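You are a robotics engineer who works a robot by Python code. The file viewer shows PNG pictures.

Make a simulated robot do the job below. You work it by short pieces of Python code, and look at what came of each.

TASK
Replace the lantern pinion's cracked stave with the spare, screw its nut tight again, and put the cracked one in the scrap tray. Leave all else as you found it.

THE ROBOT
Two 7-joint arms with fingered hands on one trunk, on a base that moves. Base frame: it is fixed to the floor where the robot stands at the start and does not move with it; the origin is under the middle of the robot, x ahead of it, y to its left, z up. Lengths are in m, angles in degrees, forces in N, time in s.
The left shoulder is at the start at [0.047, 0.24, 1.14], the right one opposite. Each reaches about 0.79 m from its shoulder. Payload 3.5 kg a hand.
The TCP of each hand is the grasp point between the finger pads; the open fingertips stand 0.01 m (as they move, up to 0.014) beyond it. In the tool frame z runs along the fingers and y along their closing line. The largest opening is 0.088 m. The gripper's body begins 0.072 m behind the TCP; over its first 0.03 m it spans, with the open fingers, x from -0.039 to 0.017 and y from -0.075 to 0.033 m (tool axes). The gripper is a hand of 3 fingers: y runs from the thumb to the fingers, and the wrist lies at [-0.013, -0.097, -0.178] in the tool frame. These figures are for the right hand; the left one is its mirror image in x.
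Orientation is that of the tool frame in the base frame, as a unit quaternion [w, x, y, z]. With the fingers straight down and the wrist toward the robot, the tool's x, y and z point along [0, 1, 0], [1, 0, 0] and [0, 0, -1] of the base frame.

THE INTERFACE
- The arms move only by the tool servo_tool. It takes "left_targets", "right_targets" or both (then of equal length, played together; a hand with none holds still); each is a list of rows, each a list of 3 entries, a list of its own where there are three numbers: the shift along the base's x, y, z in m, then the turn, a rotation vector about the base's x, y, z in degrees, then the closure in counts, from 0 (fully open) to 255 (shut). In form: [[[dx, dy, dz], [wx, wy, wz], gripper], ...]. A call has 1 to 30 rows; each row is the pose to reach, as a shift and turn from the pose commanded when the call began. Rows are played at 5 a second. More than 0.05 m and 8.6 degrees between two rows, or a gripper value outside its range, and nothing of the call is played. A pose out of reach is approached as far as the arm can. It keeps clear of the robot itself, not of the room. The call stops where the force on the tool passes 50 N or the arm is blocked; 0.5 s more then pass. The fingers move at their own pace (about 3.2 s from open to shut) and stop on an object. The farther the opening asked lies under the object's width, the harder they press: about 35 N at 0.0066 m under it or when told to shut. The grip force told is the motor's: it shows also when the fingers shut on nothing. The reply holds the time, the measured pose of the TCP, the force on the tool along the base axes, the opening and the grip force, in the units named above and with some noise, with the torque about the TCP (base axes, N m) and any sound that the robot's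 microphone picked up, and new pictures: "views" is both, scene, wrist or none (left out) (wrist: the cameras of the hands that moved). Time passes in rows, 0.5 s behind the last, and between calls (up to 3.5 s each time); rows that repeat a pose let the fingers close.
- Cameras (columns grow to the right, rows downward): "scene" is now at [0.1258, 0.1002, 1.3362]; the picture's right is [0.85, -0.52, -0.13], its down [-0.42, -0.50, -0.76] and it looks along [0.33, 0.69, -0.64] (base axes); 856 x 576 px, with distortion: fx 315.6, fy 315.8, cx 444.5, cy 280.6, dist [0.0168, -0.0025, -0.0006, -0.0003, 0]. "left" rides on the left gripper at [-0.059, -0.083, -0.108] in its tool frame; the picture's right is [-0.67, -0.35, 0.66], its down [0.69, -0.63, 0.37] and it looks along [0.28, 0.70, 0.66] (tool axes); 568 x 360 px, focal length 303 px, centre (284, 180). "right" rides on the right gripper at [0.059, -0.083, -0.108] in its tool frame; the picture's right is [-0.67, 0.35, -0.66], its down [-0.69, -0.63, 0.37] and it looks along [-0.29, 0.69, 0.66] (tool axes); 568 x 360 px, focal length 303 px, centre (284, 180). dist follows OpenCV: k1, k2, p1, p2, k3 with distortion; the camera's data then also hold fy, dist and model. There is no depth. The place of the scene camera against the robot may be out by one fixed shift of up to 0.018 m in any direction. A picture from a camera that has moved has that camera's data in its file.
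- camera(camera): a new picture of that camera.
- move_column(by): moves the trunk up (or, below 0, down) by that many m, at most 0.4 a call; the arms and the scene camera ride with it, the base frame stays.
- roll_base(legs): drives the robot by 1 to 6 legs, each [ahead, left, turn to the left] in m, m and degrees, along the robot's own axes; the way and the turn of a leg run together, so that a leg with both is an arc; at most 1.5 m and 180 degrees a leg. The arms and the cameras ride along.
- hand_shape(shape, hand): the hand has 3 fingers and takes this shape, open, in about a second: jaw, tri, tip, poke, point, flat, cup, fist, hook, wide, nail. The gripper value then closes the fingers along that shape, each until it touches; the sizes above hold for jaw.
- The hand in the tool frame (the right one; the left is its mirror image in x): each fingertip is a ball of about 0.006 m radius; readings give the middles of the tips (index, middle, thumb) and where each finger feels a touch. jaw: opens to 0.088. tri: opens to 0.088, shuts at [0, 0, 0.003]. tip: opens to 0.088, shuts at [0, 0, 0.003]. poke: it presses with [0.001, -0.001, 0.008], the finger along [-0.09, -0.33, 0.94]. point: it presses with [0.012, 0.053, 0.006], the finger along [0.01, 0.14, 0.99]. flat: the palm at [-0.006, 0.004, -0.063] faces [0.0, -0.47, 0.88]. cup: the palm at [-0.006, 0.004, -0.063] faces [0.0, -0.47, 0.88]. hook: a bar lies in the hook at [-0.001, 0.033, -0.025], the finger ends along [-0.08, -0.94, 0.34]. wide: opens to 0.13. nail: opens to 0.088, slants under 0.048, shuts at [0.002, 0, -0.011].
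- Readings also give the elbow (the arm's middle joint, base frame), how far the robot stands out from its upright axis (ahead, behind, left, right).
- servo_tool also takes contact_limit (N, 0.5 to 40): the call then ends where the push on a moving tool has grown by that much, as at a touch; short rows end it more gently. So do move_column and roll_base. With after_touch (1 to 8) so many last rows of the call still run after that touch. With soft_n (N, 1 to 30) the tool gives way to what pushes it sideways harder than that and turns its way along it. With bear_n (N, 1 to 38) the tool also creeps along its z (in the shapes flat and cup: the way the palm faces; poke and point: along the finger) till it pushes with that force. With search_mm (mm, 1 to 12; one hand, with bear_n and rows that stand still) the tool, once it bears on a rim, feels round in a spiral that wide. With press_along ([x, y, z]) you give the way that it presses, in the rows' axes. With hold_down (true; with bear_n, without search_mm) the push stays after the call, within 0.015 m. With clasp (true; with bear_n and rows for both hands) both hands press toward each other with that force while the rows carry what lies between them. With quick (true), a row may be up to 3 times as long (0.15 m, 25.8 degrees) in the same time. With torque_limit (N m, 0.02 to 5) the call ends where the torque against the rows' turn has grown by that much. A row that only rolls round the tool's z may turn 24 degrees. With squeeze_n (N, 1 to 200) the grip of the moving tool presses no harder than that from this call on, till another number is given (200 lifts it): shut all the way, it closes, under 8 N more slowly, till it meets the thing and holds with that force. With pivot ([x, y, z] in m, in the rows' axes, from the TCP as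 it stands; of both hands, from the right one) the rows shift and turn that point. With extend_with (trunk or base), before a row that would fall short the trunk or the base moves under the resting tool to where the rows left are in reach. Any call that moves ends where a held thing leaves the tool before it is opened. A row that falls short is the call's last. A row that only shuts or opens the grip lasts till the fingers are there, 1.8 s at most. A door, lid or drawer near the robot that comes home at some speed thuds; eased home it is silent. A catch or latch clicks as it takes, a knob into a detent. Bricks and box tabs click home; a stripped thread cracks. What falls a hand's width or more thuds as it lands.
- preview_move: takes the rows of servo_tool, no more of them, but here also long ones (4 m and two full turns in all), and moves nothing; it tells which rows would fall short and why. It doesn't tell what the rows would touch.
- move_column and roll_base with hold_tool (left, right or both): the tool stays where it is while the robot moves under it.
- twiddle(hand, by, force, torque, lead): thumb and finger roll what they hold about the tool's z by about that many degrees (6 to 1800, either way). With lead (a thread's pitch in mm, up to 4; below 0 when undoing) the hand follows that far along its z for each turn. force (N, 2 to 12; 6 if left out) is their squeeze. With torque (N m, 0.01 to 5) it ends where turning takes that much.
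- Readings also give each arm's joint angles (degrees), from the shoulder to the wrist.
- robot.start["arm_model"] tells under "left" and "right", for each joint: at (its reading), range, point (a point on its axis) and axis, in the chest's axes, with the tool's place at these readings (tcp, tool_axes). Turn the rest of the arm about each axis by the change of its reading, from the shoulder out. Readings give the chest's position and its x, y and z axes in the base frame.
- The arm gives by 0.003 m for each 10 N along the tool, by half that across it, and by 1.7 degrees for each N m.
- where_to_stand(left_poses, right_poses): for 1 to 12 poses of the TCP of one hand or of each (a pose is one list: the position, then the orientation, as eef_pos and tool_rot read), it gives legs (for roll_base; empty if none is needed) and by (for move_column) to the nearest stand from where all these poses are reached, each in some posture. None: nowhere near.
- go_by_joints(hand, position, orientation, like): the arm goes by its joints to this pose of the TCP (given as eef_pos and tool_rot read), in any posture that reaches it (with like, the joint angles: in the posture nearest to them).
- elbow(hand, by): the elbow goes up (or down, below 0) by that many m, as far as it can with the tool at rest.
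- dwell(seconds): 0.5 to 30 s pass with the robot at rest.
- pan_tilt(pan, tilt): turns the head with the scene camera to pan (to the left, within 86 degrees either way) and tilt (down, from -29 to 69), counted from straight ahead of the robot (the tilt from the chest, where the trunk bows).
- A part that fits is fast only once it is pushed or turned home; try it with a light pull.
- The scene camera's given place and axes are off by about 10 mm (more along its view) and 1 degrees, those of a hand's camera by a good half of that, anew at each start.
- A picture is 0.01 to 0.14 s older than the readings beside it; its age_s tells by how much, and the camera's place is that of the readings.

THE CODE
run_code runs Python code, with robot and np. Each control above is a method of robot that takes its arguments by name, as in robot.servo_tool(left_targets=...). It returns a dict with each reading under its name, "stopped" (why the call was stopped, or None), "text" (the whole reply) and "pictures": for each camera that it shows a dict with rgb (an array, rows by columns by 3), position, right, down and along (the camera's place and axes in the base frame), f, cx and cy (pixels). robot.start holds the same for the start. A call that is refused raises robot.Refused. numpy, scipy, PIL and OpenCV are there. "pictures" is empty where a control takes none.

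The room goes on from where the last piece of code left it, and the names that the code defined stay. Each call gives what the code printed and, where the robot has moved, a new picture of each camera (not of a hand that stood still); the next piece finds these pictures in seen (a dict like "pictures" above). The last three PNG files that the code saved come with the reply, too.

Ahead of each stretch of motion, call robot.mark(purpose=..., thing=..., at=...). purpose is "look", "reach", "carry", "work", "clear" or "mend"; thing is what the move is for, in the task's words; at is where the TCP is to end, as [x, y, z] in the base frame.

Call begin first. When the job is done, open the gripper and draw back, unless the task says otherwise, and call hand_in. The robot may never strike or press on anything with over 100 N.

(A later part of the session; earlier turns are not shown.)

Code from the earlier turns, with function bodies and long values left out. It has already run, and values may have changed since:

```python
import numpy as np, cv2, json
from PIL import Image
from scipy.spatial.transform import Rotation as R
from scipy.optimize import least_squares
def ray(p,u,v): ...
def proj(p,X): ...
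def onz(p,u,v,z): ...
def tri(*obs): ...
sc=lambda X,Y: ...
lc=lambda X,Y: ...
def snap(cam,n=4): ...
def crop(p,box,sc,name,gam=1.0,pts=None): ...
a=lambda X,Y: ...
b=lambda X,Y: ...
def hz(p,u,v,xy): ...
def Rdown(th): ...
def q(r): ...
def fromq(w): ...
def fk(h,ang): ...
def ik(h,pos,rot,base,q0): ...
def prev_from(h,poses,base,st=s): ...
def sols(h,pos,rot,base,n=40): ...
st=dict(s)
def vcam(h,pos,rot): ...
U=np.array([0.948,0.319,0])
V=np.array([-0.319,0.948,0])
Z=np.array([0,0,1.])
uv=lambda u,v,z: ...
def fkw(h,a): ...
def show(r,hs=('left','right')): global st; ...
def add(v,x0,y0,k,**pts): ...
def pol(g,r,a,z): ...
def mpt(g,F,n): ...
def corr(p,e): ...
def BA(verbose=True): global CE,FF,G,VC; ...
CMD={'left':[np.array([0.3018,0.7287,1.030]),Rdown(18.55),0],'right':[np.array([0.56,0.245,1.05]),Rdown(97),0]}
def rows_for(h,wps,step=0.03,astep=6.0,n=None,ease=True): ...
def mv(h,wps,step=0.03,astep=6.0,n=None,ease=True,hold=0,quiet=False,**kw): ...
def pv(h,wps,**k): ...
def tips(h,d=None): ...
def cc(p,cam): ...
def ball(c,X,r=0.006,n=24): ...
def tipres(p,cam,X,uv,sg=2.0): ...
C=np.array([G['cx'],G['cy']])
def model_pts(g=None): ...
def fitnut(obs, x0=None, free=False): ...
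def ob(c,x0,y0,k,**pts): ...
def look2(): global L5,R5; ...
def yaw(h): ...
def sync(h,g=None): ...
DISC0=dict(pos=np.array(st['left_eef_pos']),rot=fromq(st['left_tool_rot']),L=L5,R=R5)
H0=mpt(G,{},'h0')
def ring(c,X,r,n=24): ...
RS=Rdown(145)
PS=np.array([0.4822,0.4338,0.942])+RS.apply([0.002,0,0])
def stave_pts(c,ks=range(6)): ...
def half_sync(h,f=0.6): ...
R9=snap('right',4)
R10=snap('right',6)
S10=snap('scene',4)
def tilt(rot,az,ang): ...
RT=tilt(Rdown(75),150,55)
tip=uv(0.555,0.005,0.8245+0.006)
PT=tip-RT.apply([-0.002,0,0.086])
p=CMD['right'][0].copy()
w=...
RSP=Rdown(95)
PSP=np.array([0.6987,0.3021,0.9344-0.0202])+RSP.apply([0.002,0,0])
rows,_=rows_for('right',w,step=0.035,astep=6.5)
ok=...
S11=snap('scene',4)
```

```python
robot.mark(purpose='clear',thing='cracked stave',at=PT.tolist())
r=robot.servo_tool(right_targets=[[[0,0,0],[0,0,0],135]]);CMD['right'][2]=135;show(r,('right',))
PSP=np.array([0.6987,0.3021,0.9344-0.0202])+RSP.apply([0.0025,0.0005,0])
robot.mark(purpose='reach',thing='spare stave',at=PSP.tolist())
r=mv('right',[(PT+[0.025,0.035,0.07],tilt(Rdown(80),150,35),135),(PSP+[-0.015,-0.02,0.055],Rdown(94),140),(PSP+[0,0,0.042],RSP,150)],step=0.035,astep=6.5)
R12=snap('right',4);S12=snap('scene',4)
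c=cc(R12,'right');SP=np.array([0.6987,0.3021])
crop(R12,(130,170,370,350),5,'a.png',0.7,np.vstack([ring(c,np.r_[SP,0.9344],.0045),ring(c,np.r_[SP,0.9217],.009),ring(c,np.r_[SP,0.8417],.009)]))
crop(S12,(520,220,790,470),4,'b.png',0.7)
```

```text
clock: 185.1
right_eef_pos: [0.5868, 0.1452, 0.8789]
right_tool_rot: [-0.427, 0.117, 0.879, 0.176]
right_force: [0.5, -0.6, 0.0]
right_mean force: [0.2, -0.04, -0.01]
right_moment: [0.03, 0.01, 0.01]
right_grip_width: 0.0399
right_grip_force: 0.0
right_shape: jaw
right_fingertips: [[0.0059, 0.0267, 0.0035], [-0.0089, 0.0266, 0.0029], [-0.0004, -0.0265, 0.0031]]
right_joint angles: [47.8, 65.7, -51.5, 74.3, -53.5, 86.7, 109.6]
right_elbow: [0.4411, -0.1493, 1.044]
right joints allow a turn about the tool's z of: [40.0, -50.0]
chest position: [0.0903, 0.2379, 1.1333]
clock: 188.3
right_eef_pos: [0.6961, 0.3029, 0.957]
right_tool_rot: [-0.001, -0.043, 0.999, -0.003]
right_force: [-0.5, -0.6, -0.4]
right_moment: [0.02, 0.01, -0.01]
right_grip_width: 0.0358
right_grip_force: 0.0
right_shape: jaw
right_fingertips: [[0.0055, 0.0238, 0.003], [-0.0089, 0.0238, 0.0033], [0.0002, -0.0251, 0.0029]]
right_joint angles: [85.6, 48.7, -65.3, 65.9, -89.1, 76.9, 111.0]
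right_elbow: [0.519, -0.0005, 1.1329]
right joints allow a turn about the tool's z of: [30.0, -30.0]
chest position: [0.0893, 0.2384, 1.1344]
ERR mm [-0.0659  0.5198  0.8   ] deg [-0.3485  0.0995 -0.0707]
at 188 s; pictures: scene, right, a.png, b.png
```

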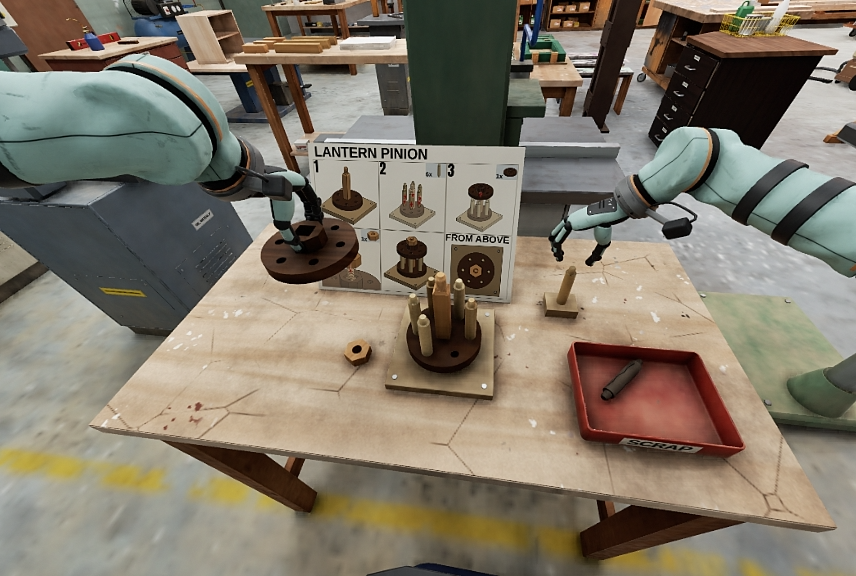

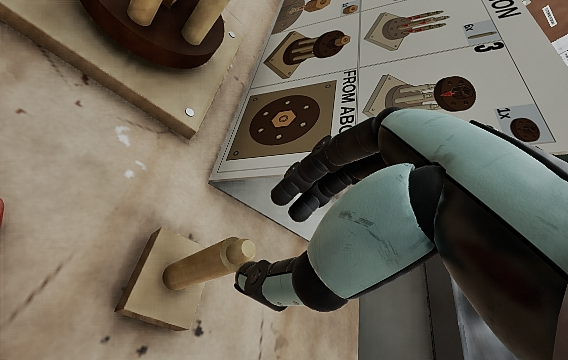

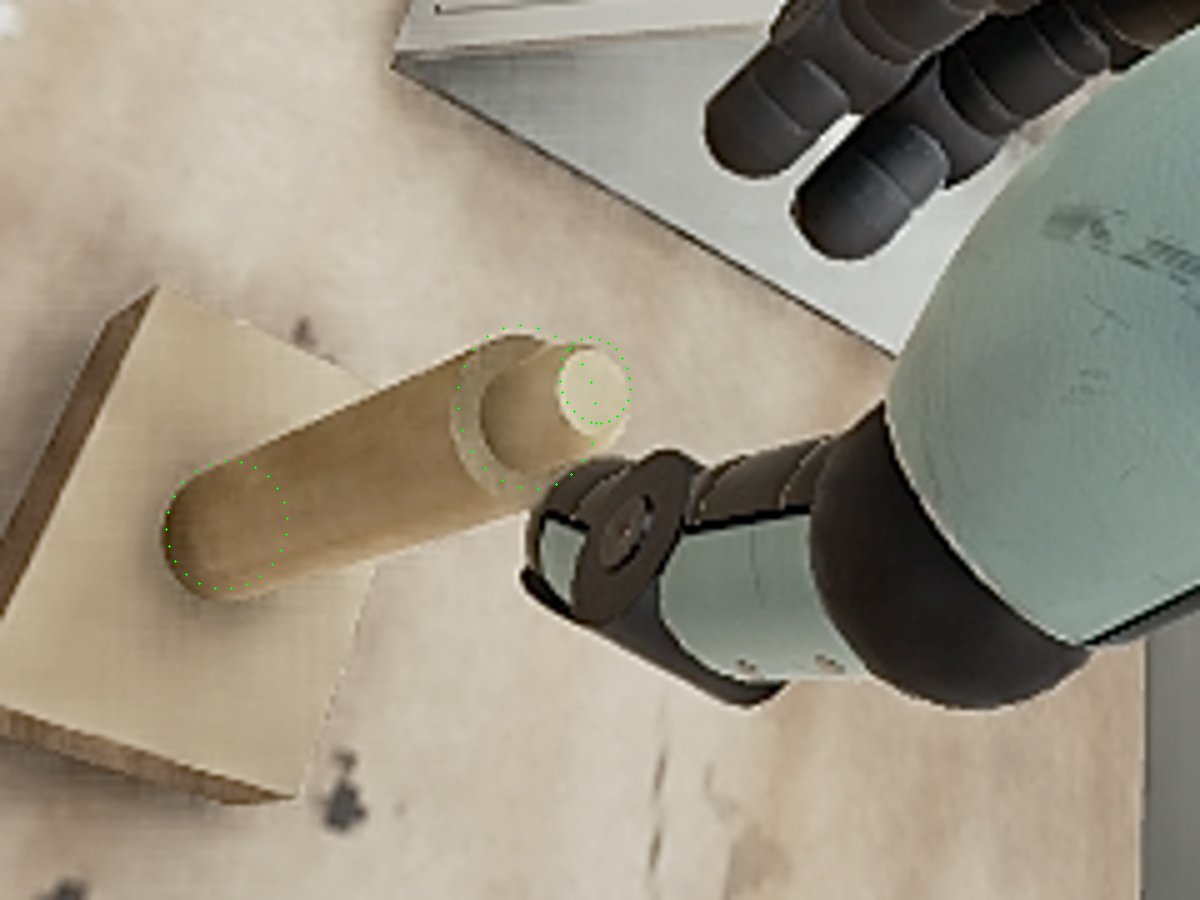

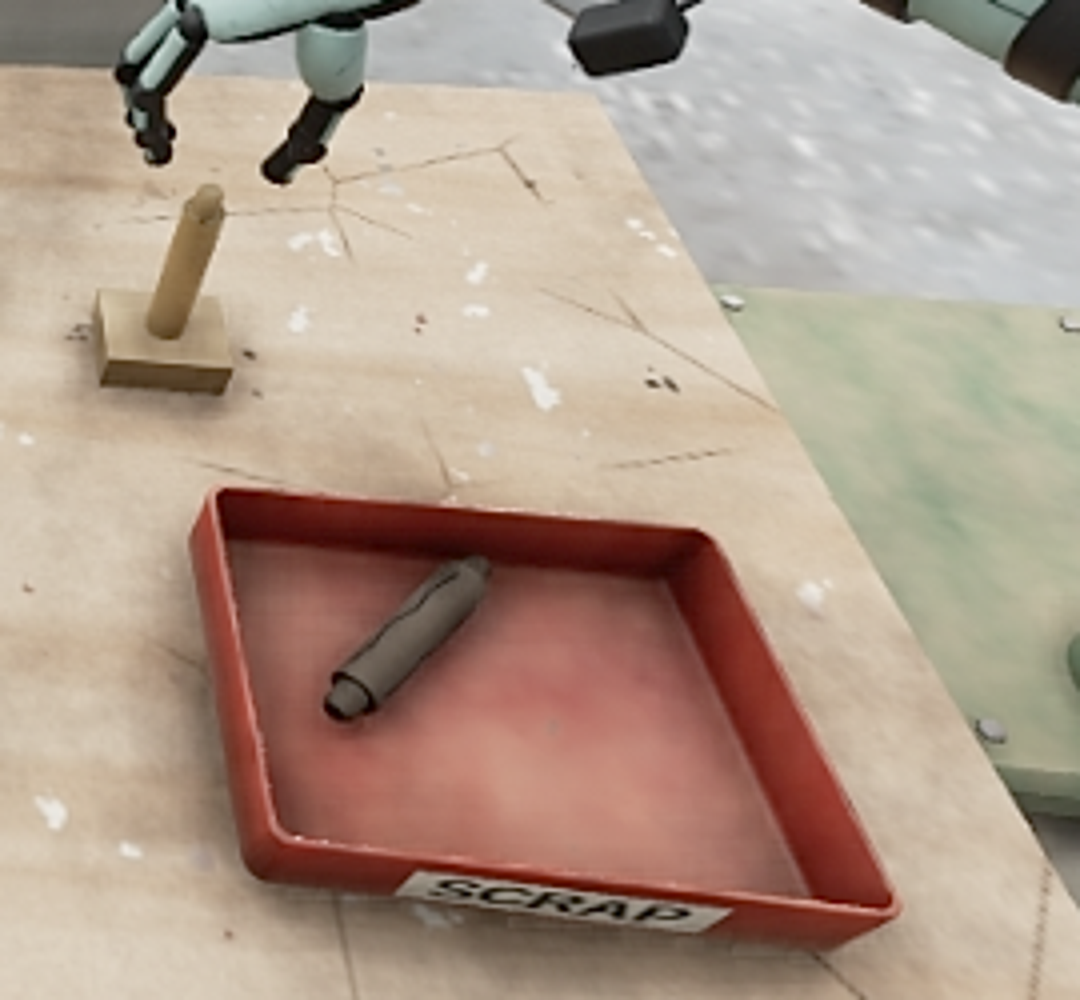

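```python
X=onz(c,130+595/5,170+391/5,0.9340);print(X)
PSP=np.r_[X[:2],0.934-0.0202]+RSP.apply([0.003,0.001,0])
half_sync('right')
r=mv('right',[(PSP,RSP,165)],n=6)
r=robot.servo_tool(right_targets=[[[0,0,0],[0,0,0],255]]*3,squeeze_n=9);CMD['right'][2]=255;show(r,('right',))
R13=snap('right',4);SP0=dict(pos=np.array(st['right_eef_pos']),rot=fromq(st['right_tool_rot']),R=R13)
crop(R13,(140,190,340,340),6,'a.png',0.6)
if 0.008<st['right_grip_width']<0.02:
    robot.mark(purpose='carry',thing='spare stave (into the empty socket)',at=PS.tolist())
    r=mv('right',[(CMD['right'][0]+[0,0,0.03],None,255)],n=6,contact_limit=8)
    R14=snap('right',4);crop(R14,(140,190,340,340),6,'b.png',0.6)
```

```text
[0.6996 0.3014 0.934 ]
clock: 189.9
right_eef_pos: [0.6971, 0.3022, 0.9137]
right_tool_rot: [-0.001, -0.043, 0.999, -0.003]
right_force: [-0.2, -0.5, 0.3]
right_moment: [0.01, -0.01, 0.0]
right_grip_width: 0.031
right_grip_force: 0.0
right_shape: jaw
right_fingertips: [[0.0052, 0.0212, 0.0028], [-0.0086, 0.0213, 0.0038], [-0.0004, -0.0222, 0.0035]]
right_joint angles: [81.5, 47.0, -65.5, 64.9, -89.2, 72.9, 109.9]
right_elbow: [0.5195, -0.0045, 1.1104]
right joints allow a turn about the tool's z of: [30.0, -30.0]
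chest position: [0.0895, 0.2385, 1.1344]
ERR mm [ 0.6025  0.1004 -0.1   ] deg [-0.3485  0.0995 -0.0707]
clock: 192.3
right_eef_pos: [0.6977, 0.3011, 0.913]
right_tool_rot: [-0.001, -0.043, 0.999, -0.003]
right_force: [-0.3, -0.1, 1.4]
right_mean force: [-0.02, -0.12, -0.11]
right_moment: [0.02, -0.03, -0.03]
right_grip_width: 0.0118
right_grip_force: 6.3
right_shape: jaw
right_fingertips: [[0.0052, 0.0109, 0.0041], [-0.0088, 0.0123, 0.0036], [0.0, -0.0117, 0.0032]]
right_touch: [[0.0024, 0.0085, 0.0039], [-0.0066, 0.0076, 0.0028], [-0.0002, -0.0091, 0.0035]]
right_joint angles: [81.4, 47.1, -65.5, 65.0, -89.2, 72.9, 109.9]
right_elbow: [0.5162, -0.0045, 1.1111]
right joints allow a turn about the tool's z of: [30.0, -30.0]
chest position: [0.0894, 0.2386, 1.1345]
clock: 193.9
right_eef_pos: [0.6968, 0.302, 0.9434]
right_tool_rot: [-0.001, -0.043, 0.999, -0.003]
right_force: [0.5, 0.6, 0.3]
right_moment: [0.01, 0.0, 0.01]
right_grip_width: 0.0117
right_grip_force: 6.5
right_shape: jaw
right_fingertips: [[0.0052, 0.0109, 0.0041], [-0.0088, 0.0123, 0.0036], [0.0, -0.0117, 0.0032]]
right_touch: [[0.0029, 0.0081, 0.0029], [-0.0076, 0.0086, 0.0027], [-0.0003, -0.0084, 0.0028]]
right_joint angles: [84.1, 48.5, -65.4, 66.1, -89.0, 75.4, 110.8]
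right_elbow: [0.5174, -0.0075, 1.1247]
right joints allow a turn about the tool's z of: [30.0, -30.0]
chest position: [0.0894, 0.2385, 1.1344]
ERR mm [ 0.3025 -0.0996 -0.4   ] deg [-0.3485  0.0995 -0.0707]
at 194 s; pictures: scene, right, a.png, b.png
```

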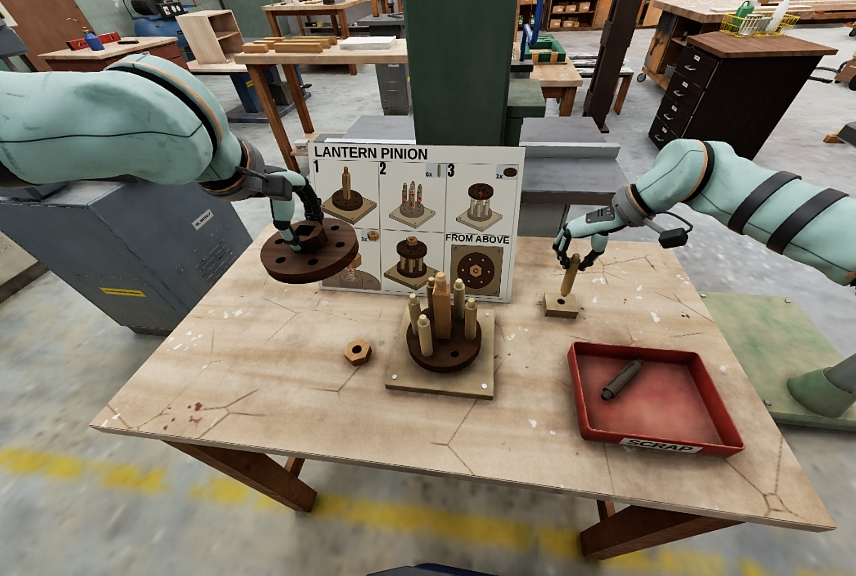

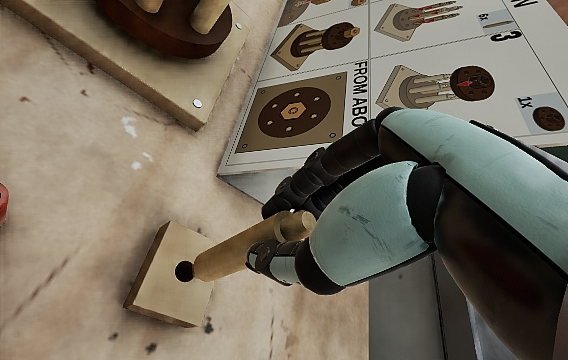

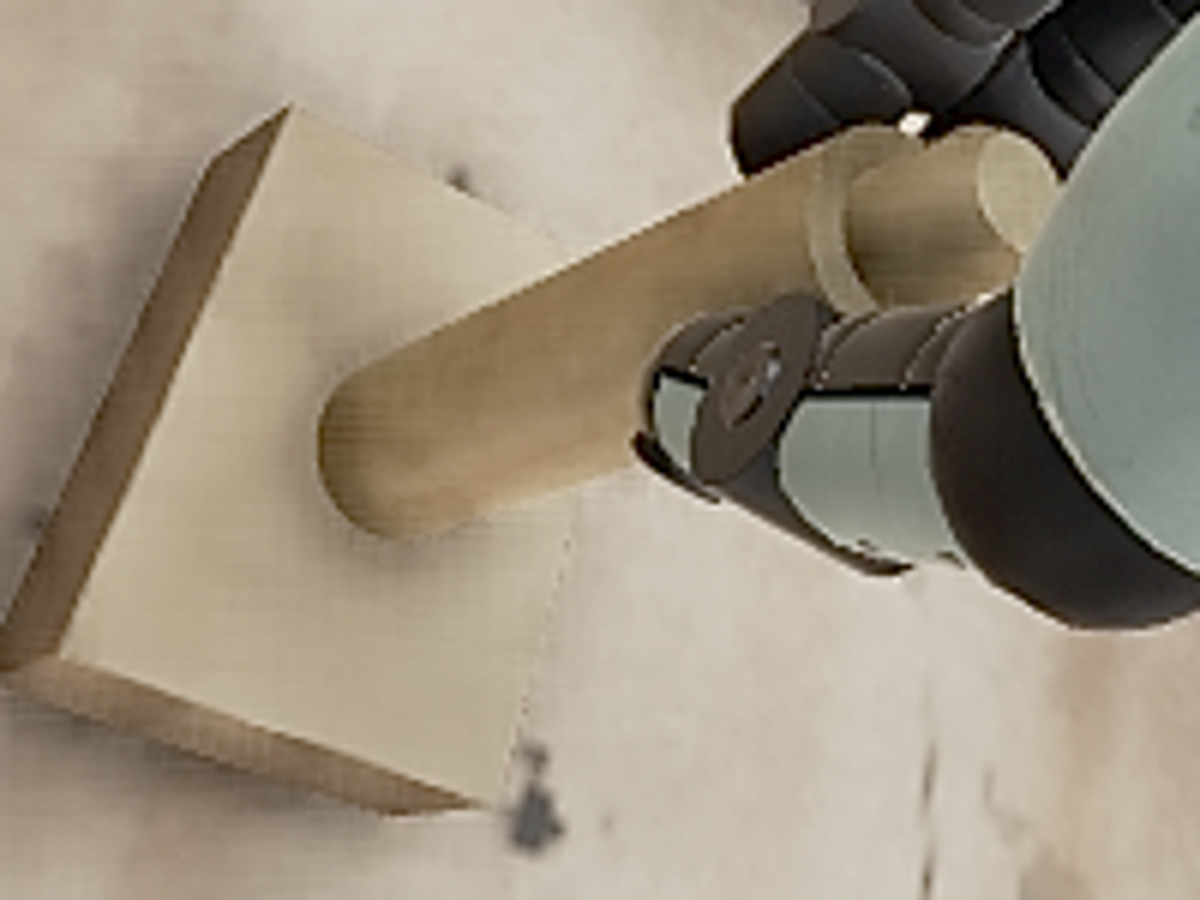

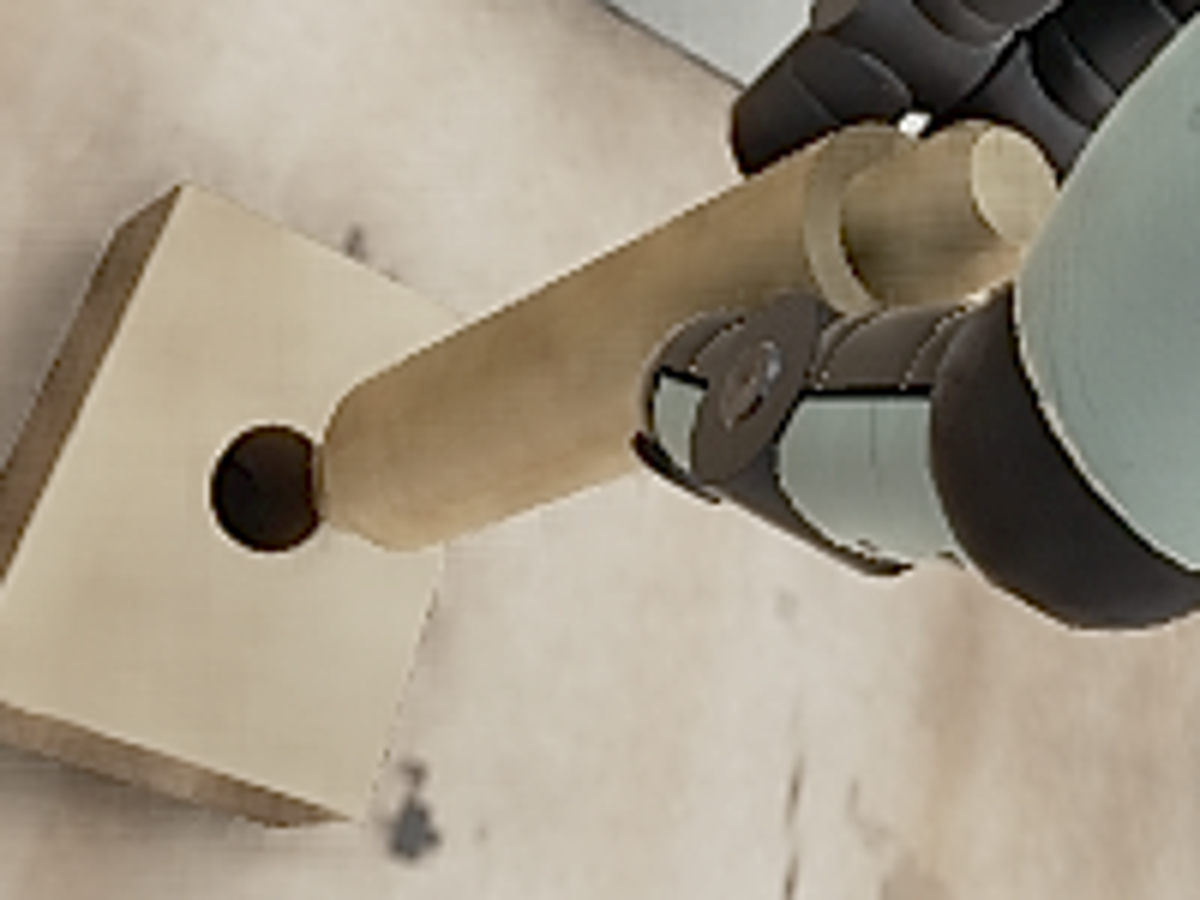

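```python
w=[([0.63,0.30,0.975],Rdown(105),255),([0.50,0.335,0.98],Rdown(130),255),([0.464,0.40,0.976],Rdown(143),255),(PS+[0,0,0.029],RS,255)]
pv('right',w)
r=mv('right',w,step=0.026,astep=5)
R15=snap('right',6);S15=snap('scene',4)
c=cc(R15,'right')
Pm=np.array(st['right_eef_pos']);Rm=fromq(st['right_tool_rot'])
pts=np.vstack([ring(c,np.r_[H0[:2],0.8695],0.0064),ring(c,Pm+Rm.apply([-0.002,0,0.072]),0.009),ring(c,Pm+Rm.apply([-0.002,0,-0.008]),0.009),ring(c,Pm+Rm.apply([-0.002,0,-0.0207]),0.0045,12)])
crop(R15,(150,195,330,310),7,'a.png',0.55,pts)
crop(S15,(400,270,510,380),9,'b.png',0.7)
```

```text
every row is in reach
clock: 197.7
right_eef_pos: [0.481, 0.4312, 0.9723]
right_tool_rot: [-0.001, -0.462, 0.887, 0.001]
right_force: [0.9, 0.8, -0.3]
right_moment: [0.0, -0.05, -0.03]
right_grip_width: 0.0119
right_grip_force: 6.4
right_shape: jaw
right_fingertips: [[0.0059, 0.0105, 0.0033], [-0.0088, 0.0123, 0.0036], [-0.0005, -0.0128, 0.0023]]
right_touch: [[0.0041, 0.007, 0.004], [-0.0068, 0.0083, 0.0028], [0.0, -0.0086, 0.0023]]
right_joint angles: [94.0, 30.2, -69.4, 78.7, -85.2, 88.2, 91.0]
right_elbow: [0.5138, 0.1034, 1.1419]
right joints allow a turn about the tool's z of: [50.0, -90.0]
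chest position: [0.0904, 0.2402, 1.1343]
ERR mm [-0.0528 -0.9617  1.3   ] deg [0.0487 0.1545 0.0261]
at 198 s; pictures: scene, right, a.png, b.png
```

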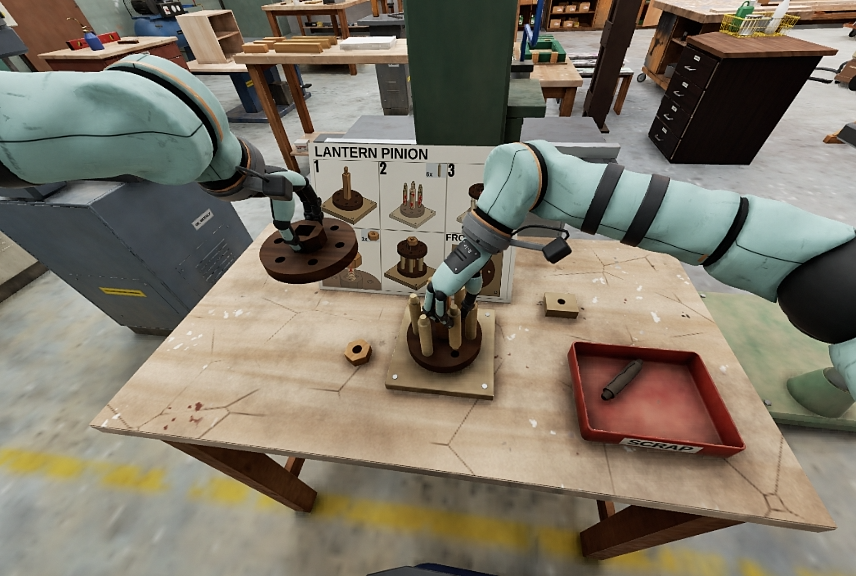

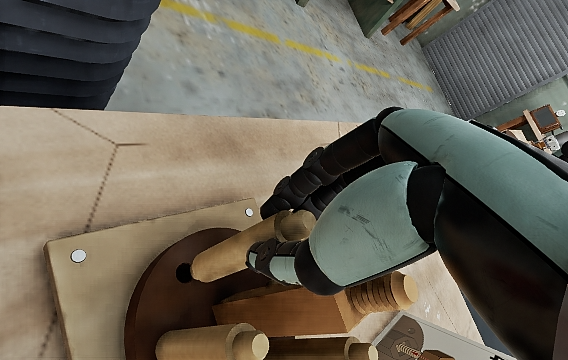

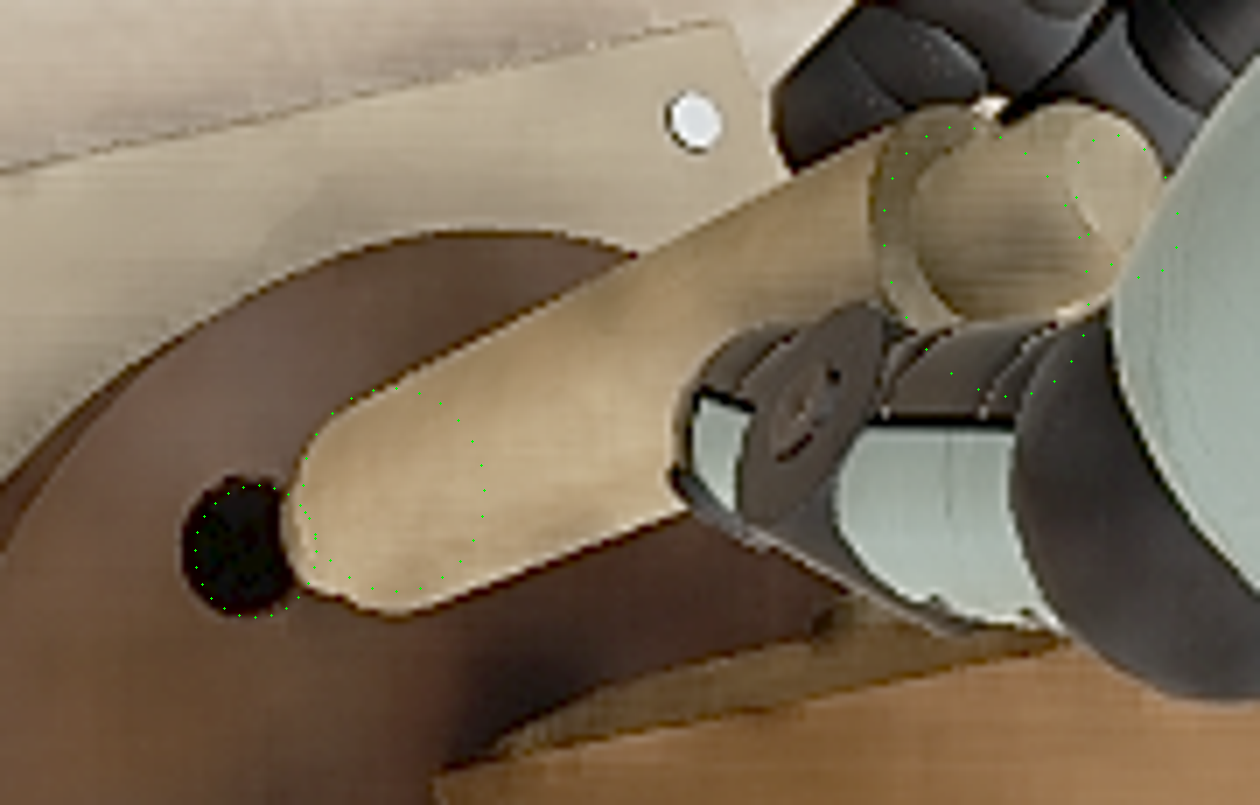

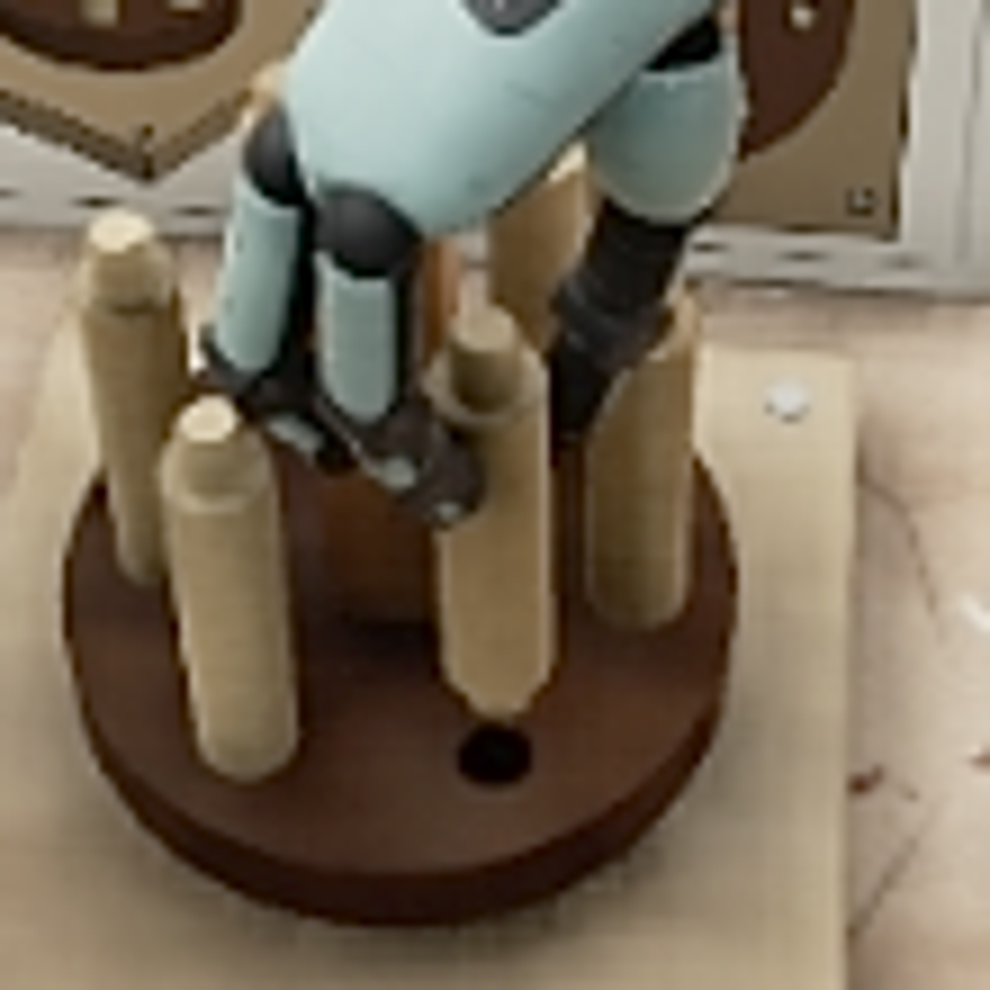

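```python
def fitstave(c,Pm,Rm,side,rings):
    def f(x):
        a=Pm+Rm.apply([x[0],x[1],-0.008+x[4]]);b=Pm+Rm.apply([x[2],x[3],0.072+x[4]]);ax=(b-a)/np.linalg.norm(b-a);res=[]
        for u,v in side:
            o,d=ray(c,u,v);n=np.cross(d,ax);res.append(abs(np.dot(o-a,n))/np.linalg.norm(n)-x[5])
        for s_,rad,pts in rings:
            cen=a+ax*s_
            for u,v in pts:
                o,d=ray(c,u,v);X=o+d*np.dot(cen-o,ax)/np.dot(d,ax);res.append(np.linalg.norm(X-cen)-(rad or x[5]))
        res+=[x[4]*0.4,(x[5]-0.0092)*0.5];return np.array(res)*1000
    r_=least_squares(f,[-.002,0,-.002,0,0,0.0092],x_scale=0.001);return r_.x,r_.fun
k7=lambda L:[(150+X/7,195+Y/7) for X,Y in L]
x,e=fitstave(c,Pm,Rm,k7([(400,377),(520,316),(640,255),(790,177),(430,603),(550,561),(680,513)]),[(0.08,None,k7([(335,410),(305,448),(355,602),(395,615)])),(0,None,k7([(870,200),(945,104),(882,290)])),(-0.0127,0.0045,k7([(1068,165),(1100,113),(1100,232)]))])
print(x*1000,e)
a_=Pm+Rm.apply([x[0],x[1],-0.008+x[4]]);b_=Pm+Rm.apply([x[2],x[3],0.072+x[4]]);ax=(b_-a_)/np.linalg.norm(b_-a_);tipw=b_+ax*0.0127
hole=onz(c,150+245/7,195+546/7,0.8695);print('tip',tipw,'axis',ax,'hole',hole)
cs=cc(S15,'scene');print(tri((c,150+245/7,195+546/7),(cs,400+495/9,270+755/9)))
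print((proj(cs,np.array([a_-ax*0.0127,a_,b_,tipw,hole]))-[400,270])*9)
```

```text
[-0.9889  0.4417 -2.371  -1.2315 -0.2132  9.6102] [-0.007  -0.057  -0.1005 -0.0388 -0.1251  0.0056 -0.0471  0.1166 -0.0318 -0.1335  0.2279 -0.069  -0.0302  0.3924 -0.0673  0.029  -0.2779 -0.0853
  0.2051]
tip [0.4835 0.4325 0.8878] axis [ 0.0243  0.003  -0.9997] hole [0.4819 0.4328 0.8695]
(array([0.4821, 0.433 , 0.8702]), [0.0005, 0.0005])
[[491.0259 328.1251]
 [492.5525 379.5291]
 [500.8945 660.2004]
 [502.0459 698.9092]
 [498.0344 760.6512]]
at 198 s; pictures: none, as the robot has not moved
```

```python
Rc_=R.from_rotvec(np.cross(ax,-Z));tl=Rm.inv().apply(tipw-Pm);Rn=Rc_*Rm
hx=np.array([0.4817,0.4329])
sync('right',255)
P1=np.r_[hx,0.8695+0.006]-Rn.apply(tl);P2=np.r_[hx,0.8695-0.0127-0.002]-Rn.apply(tl);print(P1,P2)
robot.mark(purpose='carry',thing='spare stave (into the empty socket)',at=(P2+[0,0,0.002]).tolist())
r=mv('right',[(P1,Rn,255),(P2,Rn,255)],n=14,ease=False,contact_limit=2.5)
R16=snap('right',6);S16=snap('scene',4);c=cc(R16,'right')
crop(R16,(150,195,330,310),7,'a.png',0.55,stave_pts(c,[0]))
crop(S16,(400,270,510,380),9,'b.png',0.7,stave_pts(cc(S16,'scene'),[0,5]))
```

```text
[0.4813 0.4318 0.96  ] [0.4813 0.4318 0.9393]
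clock: 201.2
right_eef_pos: [0.4821, 0.432, 0.9416]
right_tool_rot: [-0.013, -0.461, 0.887, 0.004]
right_force: [0.3, 0.2, -0.2]
right_moment: [-0.01, 0.0, -0.04]
right_grip_width: 0.0112
right_grip_force: 7.6
right_shape: jaw
right_fingertips: [[0.006, 0.0095, 0.003], [-0.0088, 0.0123, 0.0036], [0.0, -0.0134, 0.0029]]
right_touch: [[0.0042, 0.0072, 0.0034], [-0.0078, 0.008, 0.0026], [-0.0002, -0.0085, 0.0035]]
right_joint angles: [91.2, 28.8, -70.7, 76.9, -85.3, 86.7, 89.3]
right_elbow: [0.511, 0.1039, 1.1234]
right joints allow a turn about the tool's z of: [50.0, -90.0]
chest position: [0.0907, 0.2406, 1.1343]
stopped in row 14 (right hand): the force on the tool changed by as much as was asked; the commanded pose now lies on the row's line, as far along as the tool got
ERR mm [0.827  0.1813 2.2729] deg [-0.1589 -0.0155 -0.0987]
at 201 s; pictures: scene, right, a.png, b.png
```

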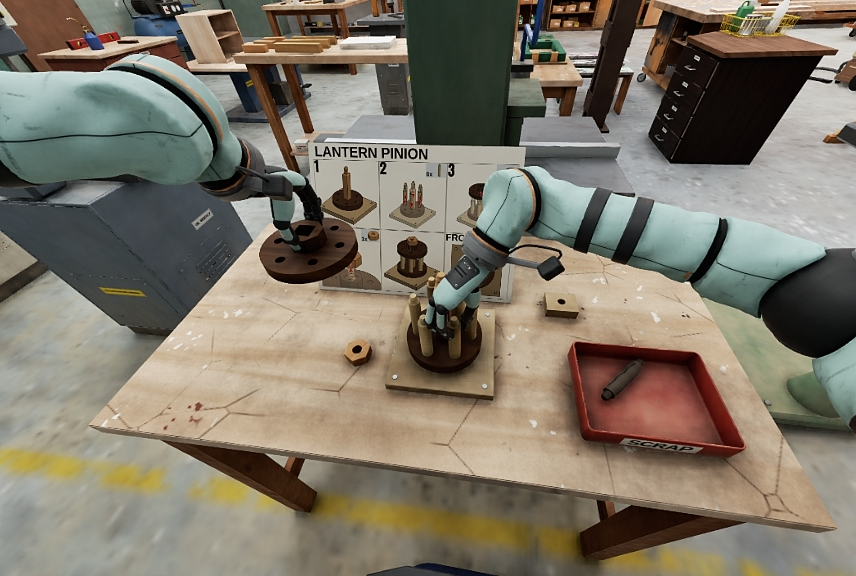

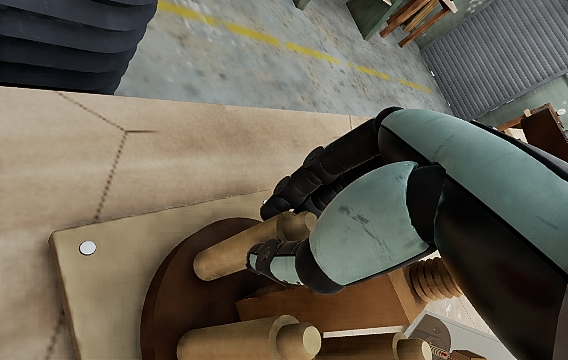

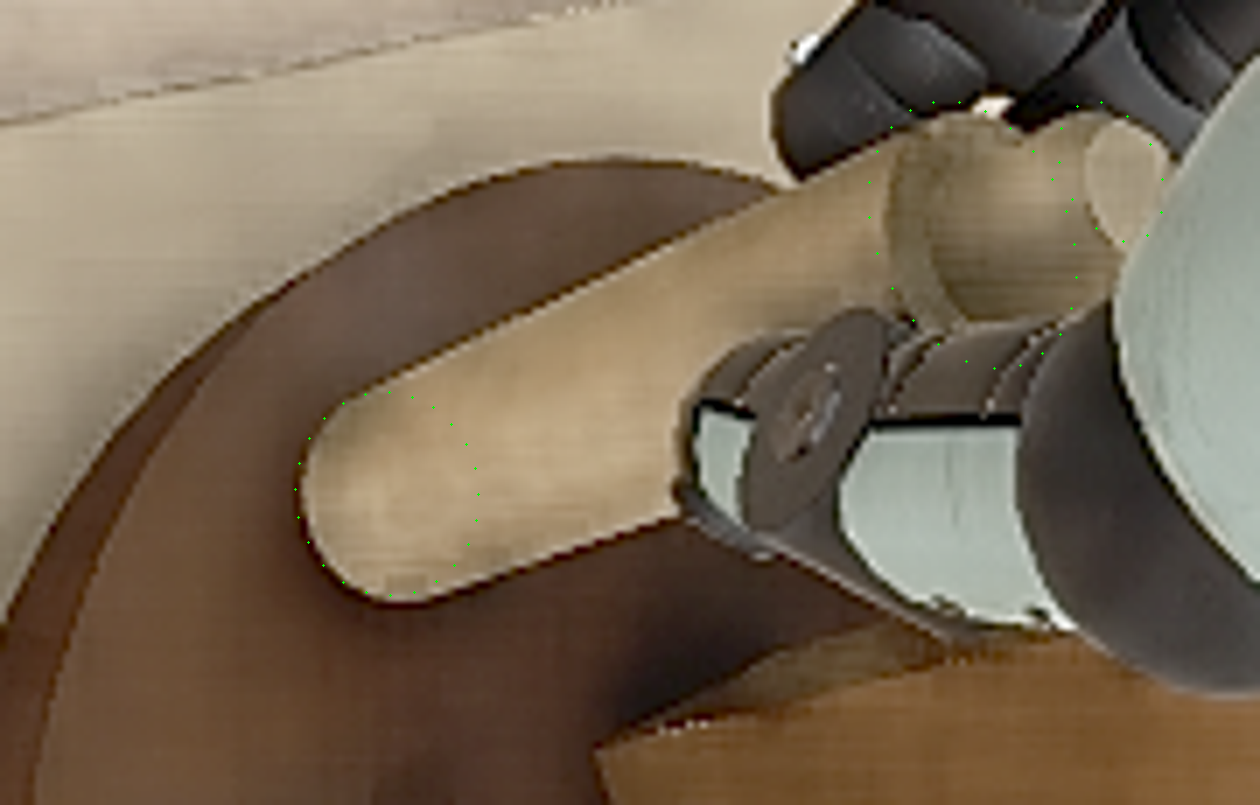

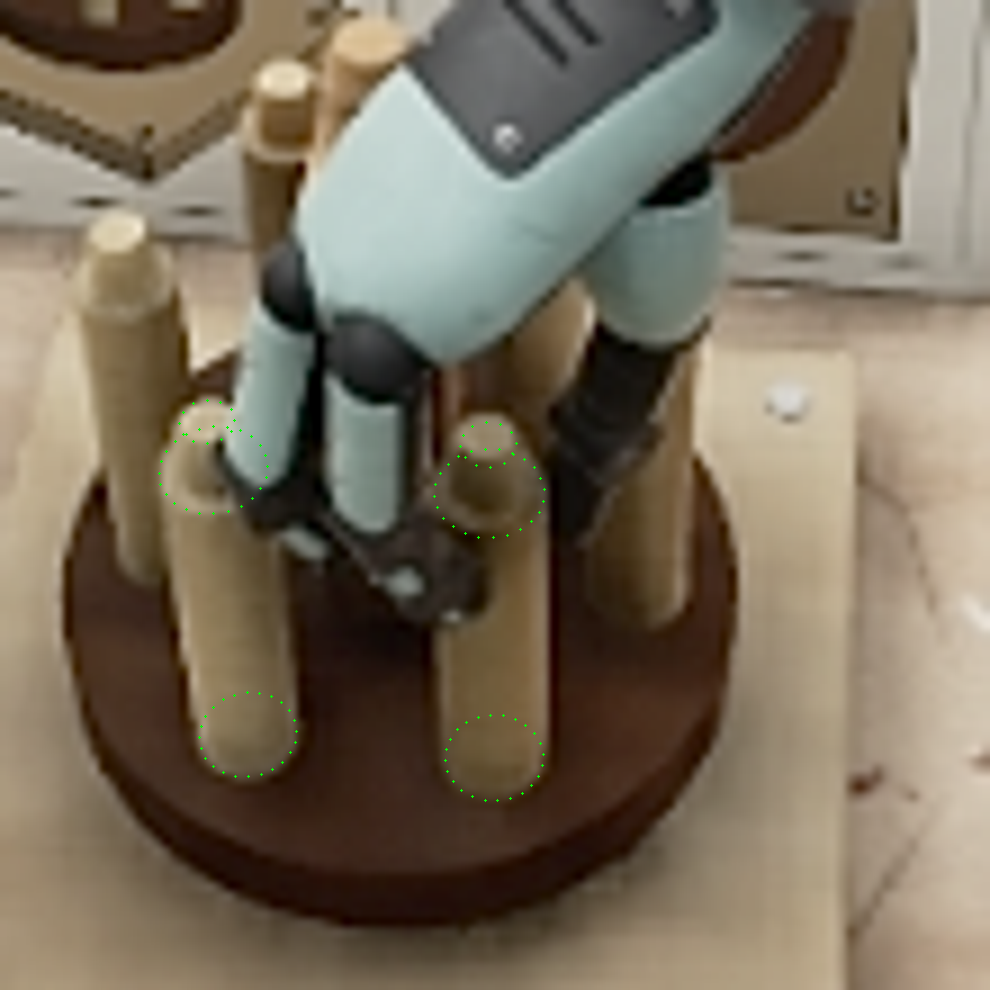

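```python
TT=np.array([np.r_[C,1.04],np.r_[C,1.0],np.r_[C,0.95],pol(G,.066,20,.95),pol(G,.066,200,.95),np.r_[H0[:2],0.87]])
for p,rot in [([0.53,0.27,0.93],tilt(Rdown(95),120,25)),([0.52,0.28,0.92],tilt(Rdown(100),150,35)),([0.53,0.28,0.92],tilt(Rdown(95),140,45)),([0.52,0.28,0.92],tilt(Rdown(100),130,45)),([0.53,0.29,0.915],tilt(Rdown(90),110,40))]:
    v_=vcam('right',p,rot);print(v_['position'],proj(v_,TT).round().tolist(),'wrist',np.array(p)+rot.apply([-0.013,-0.097,-0.178]))
```

```text
[0.4989 0.1467 1.0066] [[373.0, 39.0], [344.0, 74.0], [311.0, 114.0], [354.0, 146.0], [259.0, 76.0], [236.0, 162.0]] wrist [0.5846 0.1169 1.0518]
[0.5287 0.1578 1.0038] [[388.0, 27.0], [366.0, 72.0], [342.0, 121.0], [398.0, 144.0], [280.0, 96.0], [275.0, 185.0]] wrist [0.6267 0.1422 1.0243]
[0.5332 0.1463 0.9844] [[331.0, 46.0], [317.0, 88.0], [301.0, 135.0], [356.0, 151.0], [240.0, 117.0], [245.0, 204.0]] wrist [0.6304 0.1182 0.9909]
[0.5174 0.139  0.9664] [[346.0, 83.0], [328.0, 118.0], [307.0, 161.0], [356.0, 184.0], [251.0, 134.0], [243.0, 220.0]] wrist [0.6135 0.1106 0.9819]
[0.4901 0.1545 0.9606] [[326.0, 54.0], [302.0, 89.0], [274.0, 131.0], [319.0, 161.0], [219.0, 94.0], [201.0, 187.0]] wrist [0.5745 0.1065 0.9899]
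at 201 s; pictures: none, as the robot has not moved
```

```python
PARK=np.array([0.535,0.28,0.92]);RPARK=tilt(Rdown(86),127,43)
print(proj(vcam('right',PARK,RPARK),TT).round().tolist())
robot.mark(purpose='clear',thing='spare stave',at=PARK.tolist())
p=CMD['right'][0].copy()
w=[([0.49,0.36,0.985],tilt(Rdown(125),127,10),163),(PARK,RPARK,163)]
pv('right',[(p+[0,0,0.04],None,163)]+w)
r=robot.servo_tool(right_targets=[[[0,0,0],[0,0,0],168]]);CMD['right'][2]=168
def mv2(h,segs,**kw):
    old=list(CMD[h]);rows=[]
    for wps,k in segs:
        start=list(CMD[h]);rr,end=rows_for(h,wps,**k)
        rows+=[[(np.array(a)+start[0]-old[0]).tolist(),(R.from_rotvec(b,degrees=True)*start[1]*old[1].inv()).as_rotvec(degrees=True).tolist(),g] for a,b,g in rr];CMD[h]=end
    CMD[h]=old
    r=robot.servo_tool(**{h+'_targets':rows},**kw);show(r,(h,))
    CMD[h]=end if not r['stopped'] else [np.array(r[h+'_eef_pos']),fromq(r[h+'_tool_rot']),end[2]]
    print('ERR mm',(np.array(r[h+'_eef_pos'])-end[0])*1000,'deg',(fromq(r[h+'_tool_rot'])*end[1].inv()).as_rotvec(degrees=True));return r
r=mv2('right',[([(p+[-0.003,-0.004,0.04],None,168)],dict(n=5)),(w,dict(step=0.025,astep=6))])
R17=snap('right',6);S17=snap('scene',6);L17=snap('left',6)
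crop(R17,(170,40,370,230),6,'a.png',0.7,stave_pts(cc(R17,'right')))
crop(S17,(395,265,495,380),9,'b.png',0.7,stave_pts(cc(S17,'scene')))
Image.fromarray(np.dstack([DISC0['L']['rgb'][...,0],L17['rgb'][...,0],L17['rgb'][...,0]])[90:360,200:500]).resize((1200,1080),Image.BICUBIC).save('c.png')
```

```text
[[300.0, 35.0], [285.0, 76.0], [268.0, 124.0], [320.0, 142.0], [205.0, 102.0], [210.0, 193.0]]
every row is in reach
clock: 207.1
right_eef_pos: [0.536, 0.2783, 0.9204]
right_tool_rot: [-0.23, 0.031, 0.931, 0.283]
right_force: [-0.5, -0.6, 0.2]
right_moment: [-0.01, -0.01, -0.04]
right_grip_width: 0.0328
right_grip_force: 0.0
right_shape: jaw
right_fingertips: [[0.0056, 0.0218, 0.0034], [-0.0093, 0.0217, 0.0031], [0.0003, -0.0219, 0.0015]]
right_joint angles: [43.6, 60.0, -41.8, 102.2, -59.3, 50.7, 120.3]
right_elbow: [0.4402, -0.1356, 1.0153]
right joints allow a turn about the tool's z of: [30.0, -310.0]
chest position: [0.0898, 0.2383, 1.1336]
ERR mm [ 1.  -1.7  0.4] deg [-0.1954 -0.1405  0.1881]
at 207 s; pictures: scene, right, a.png, b.png, c.png
```

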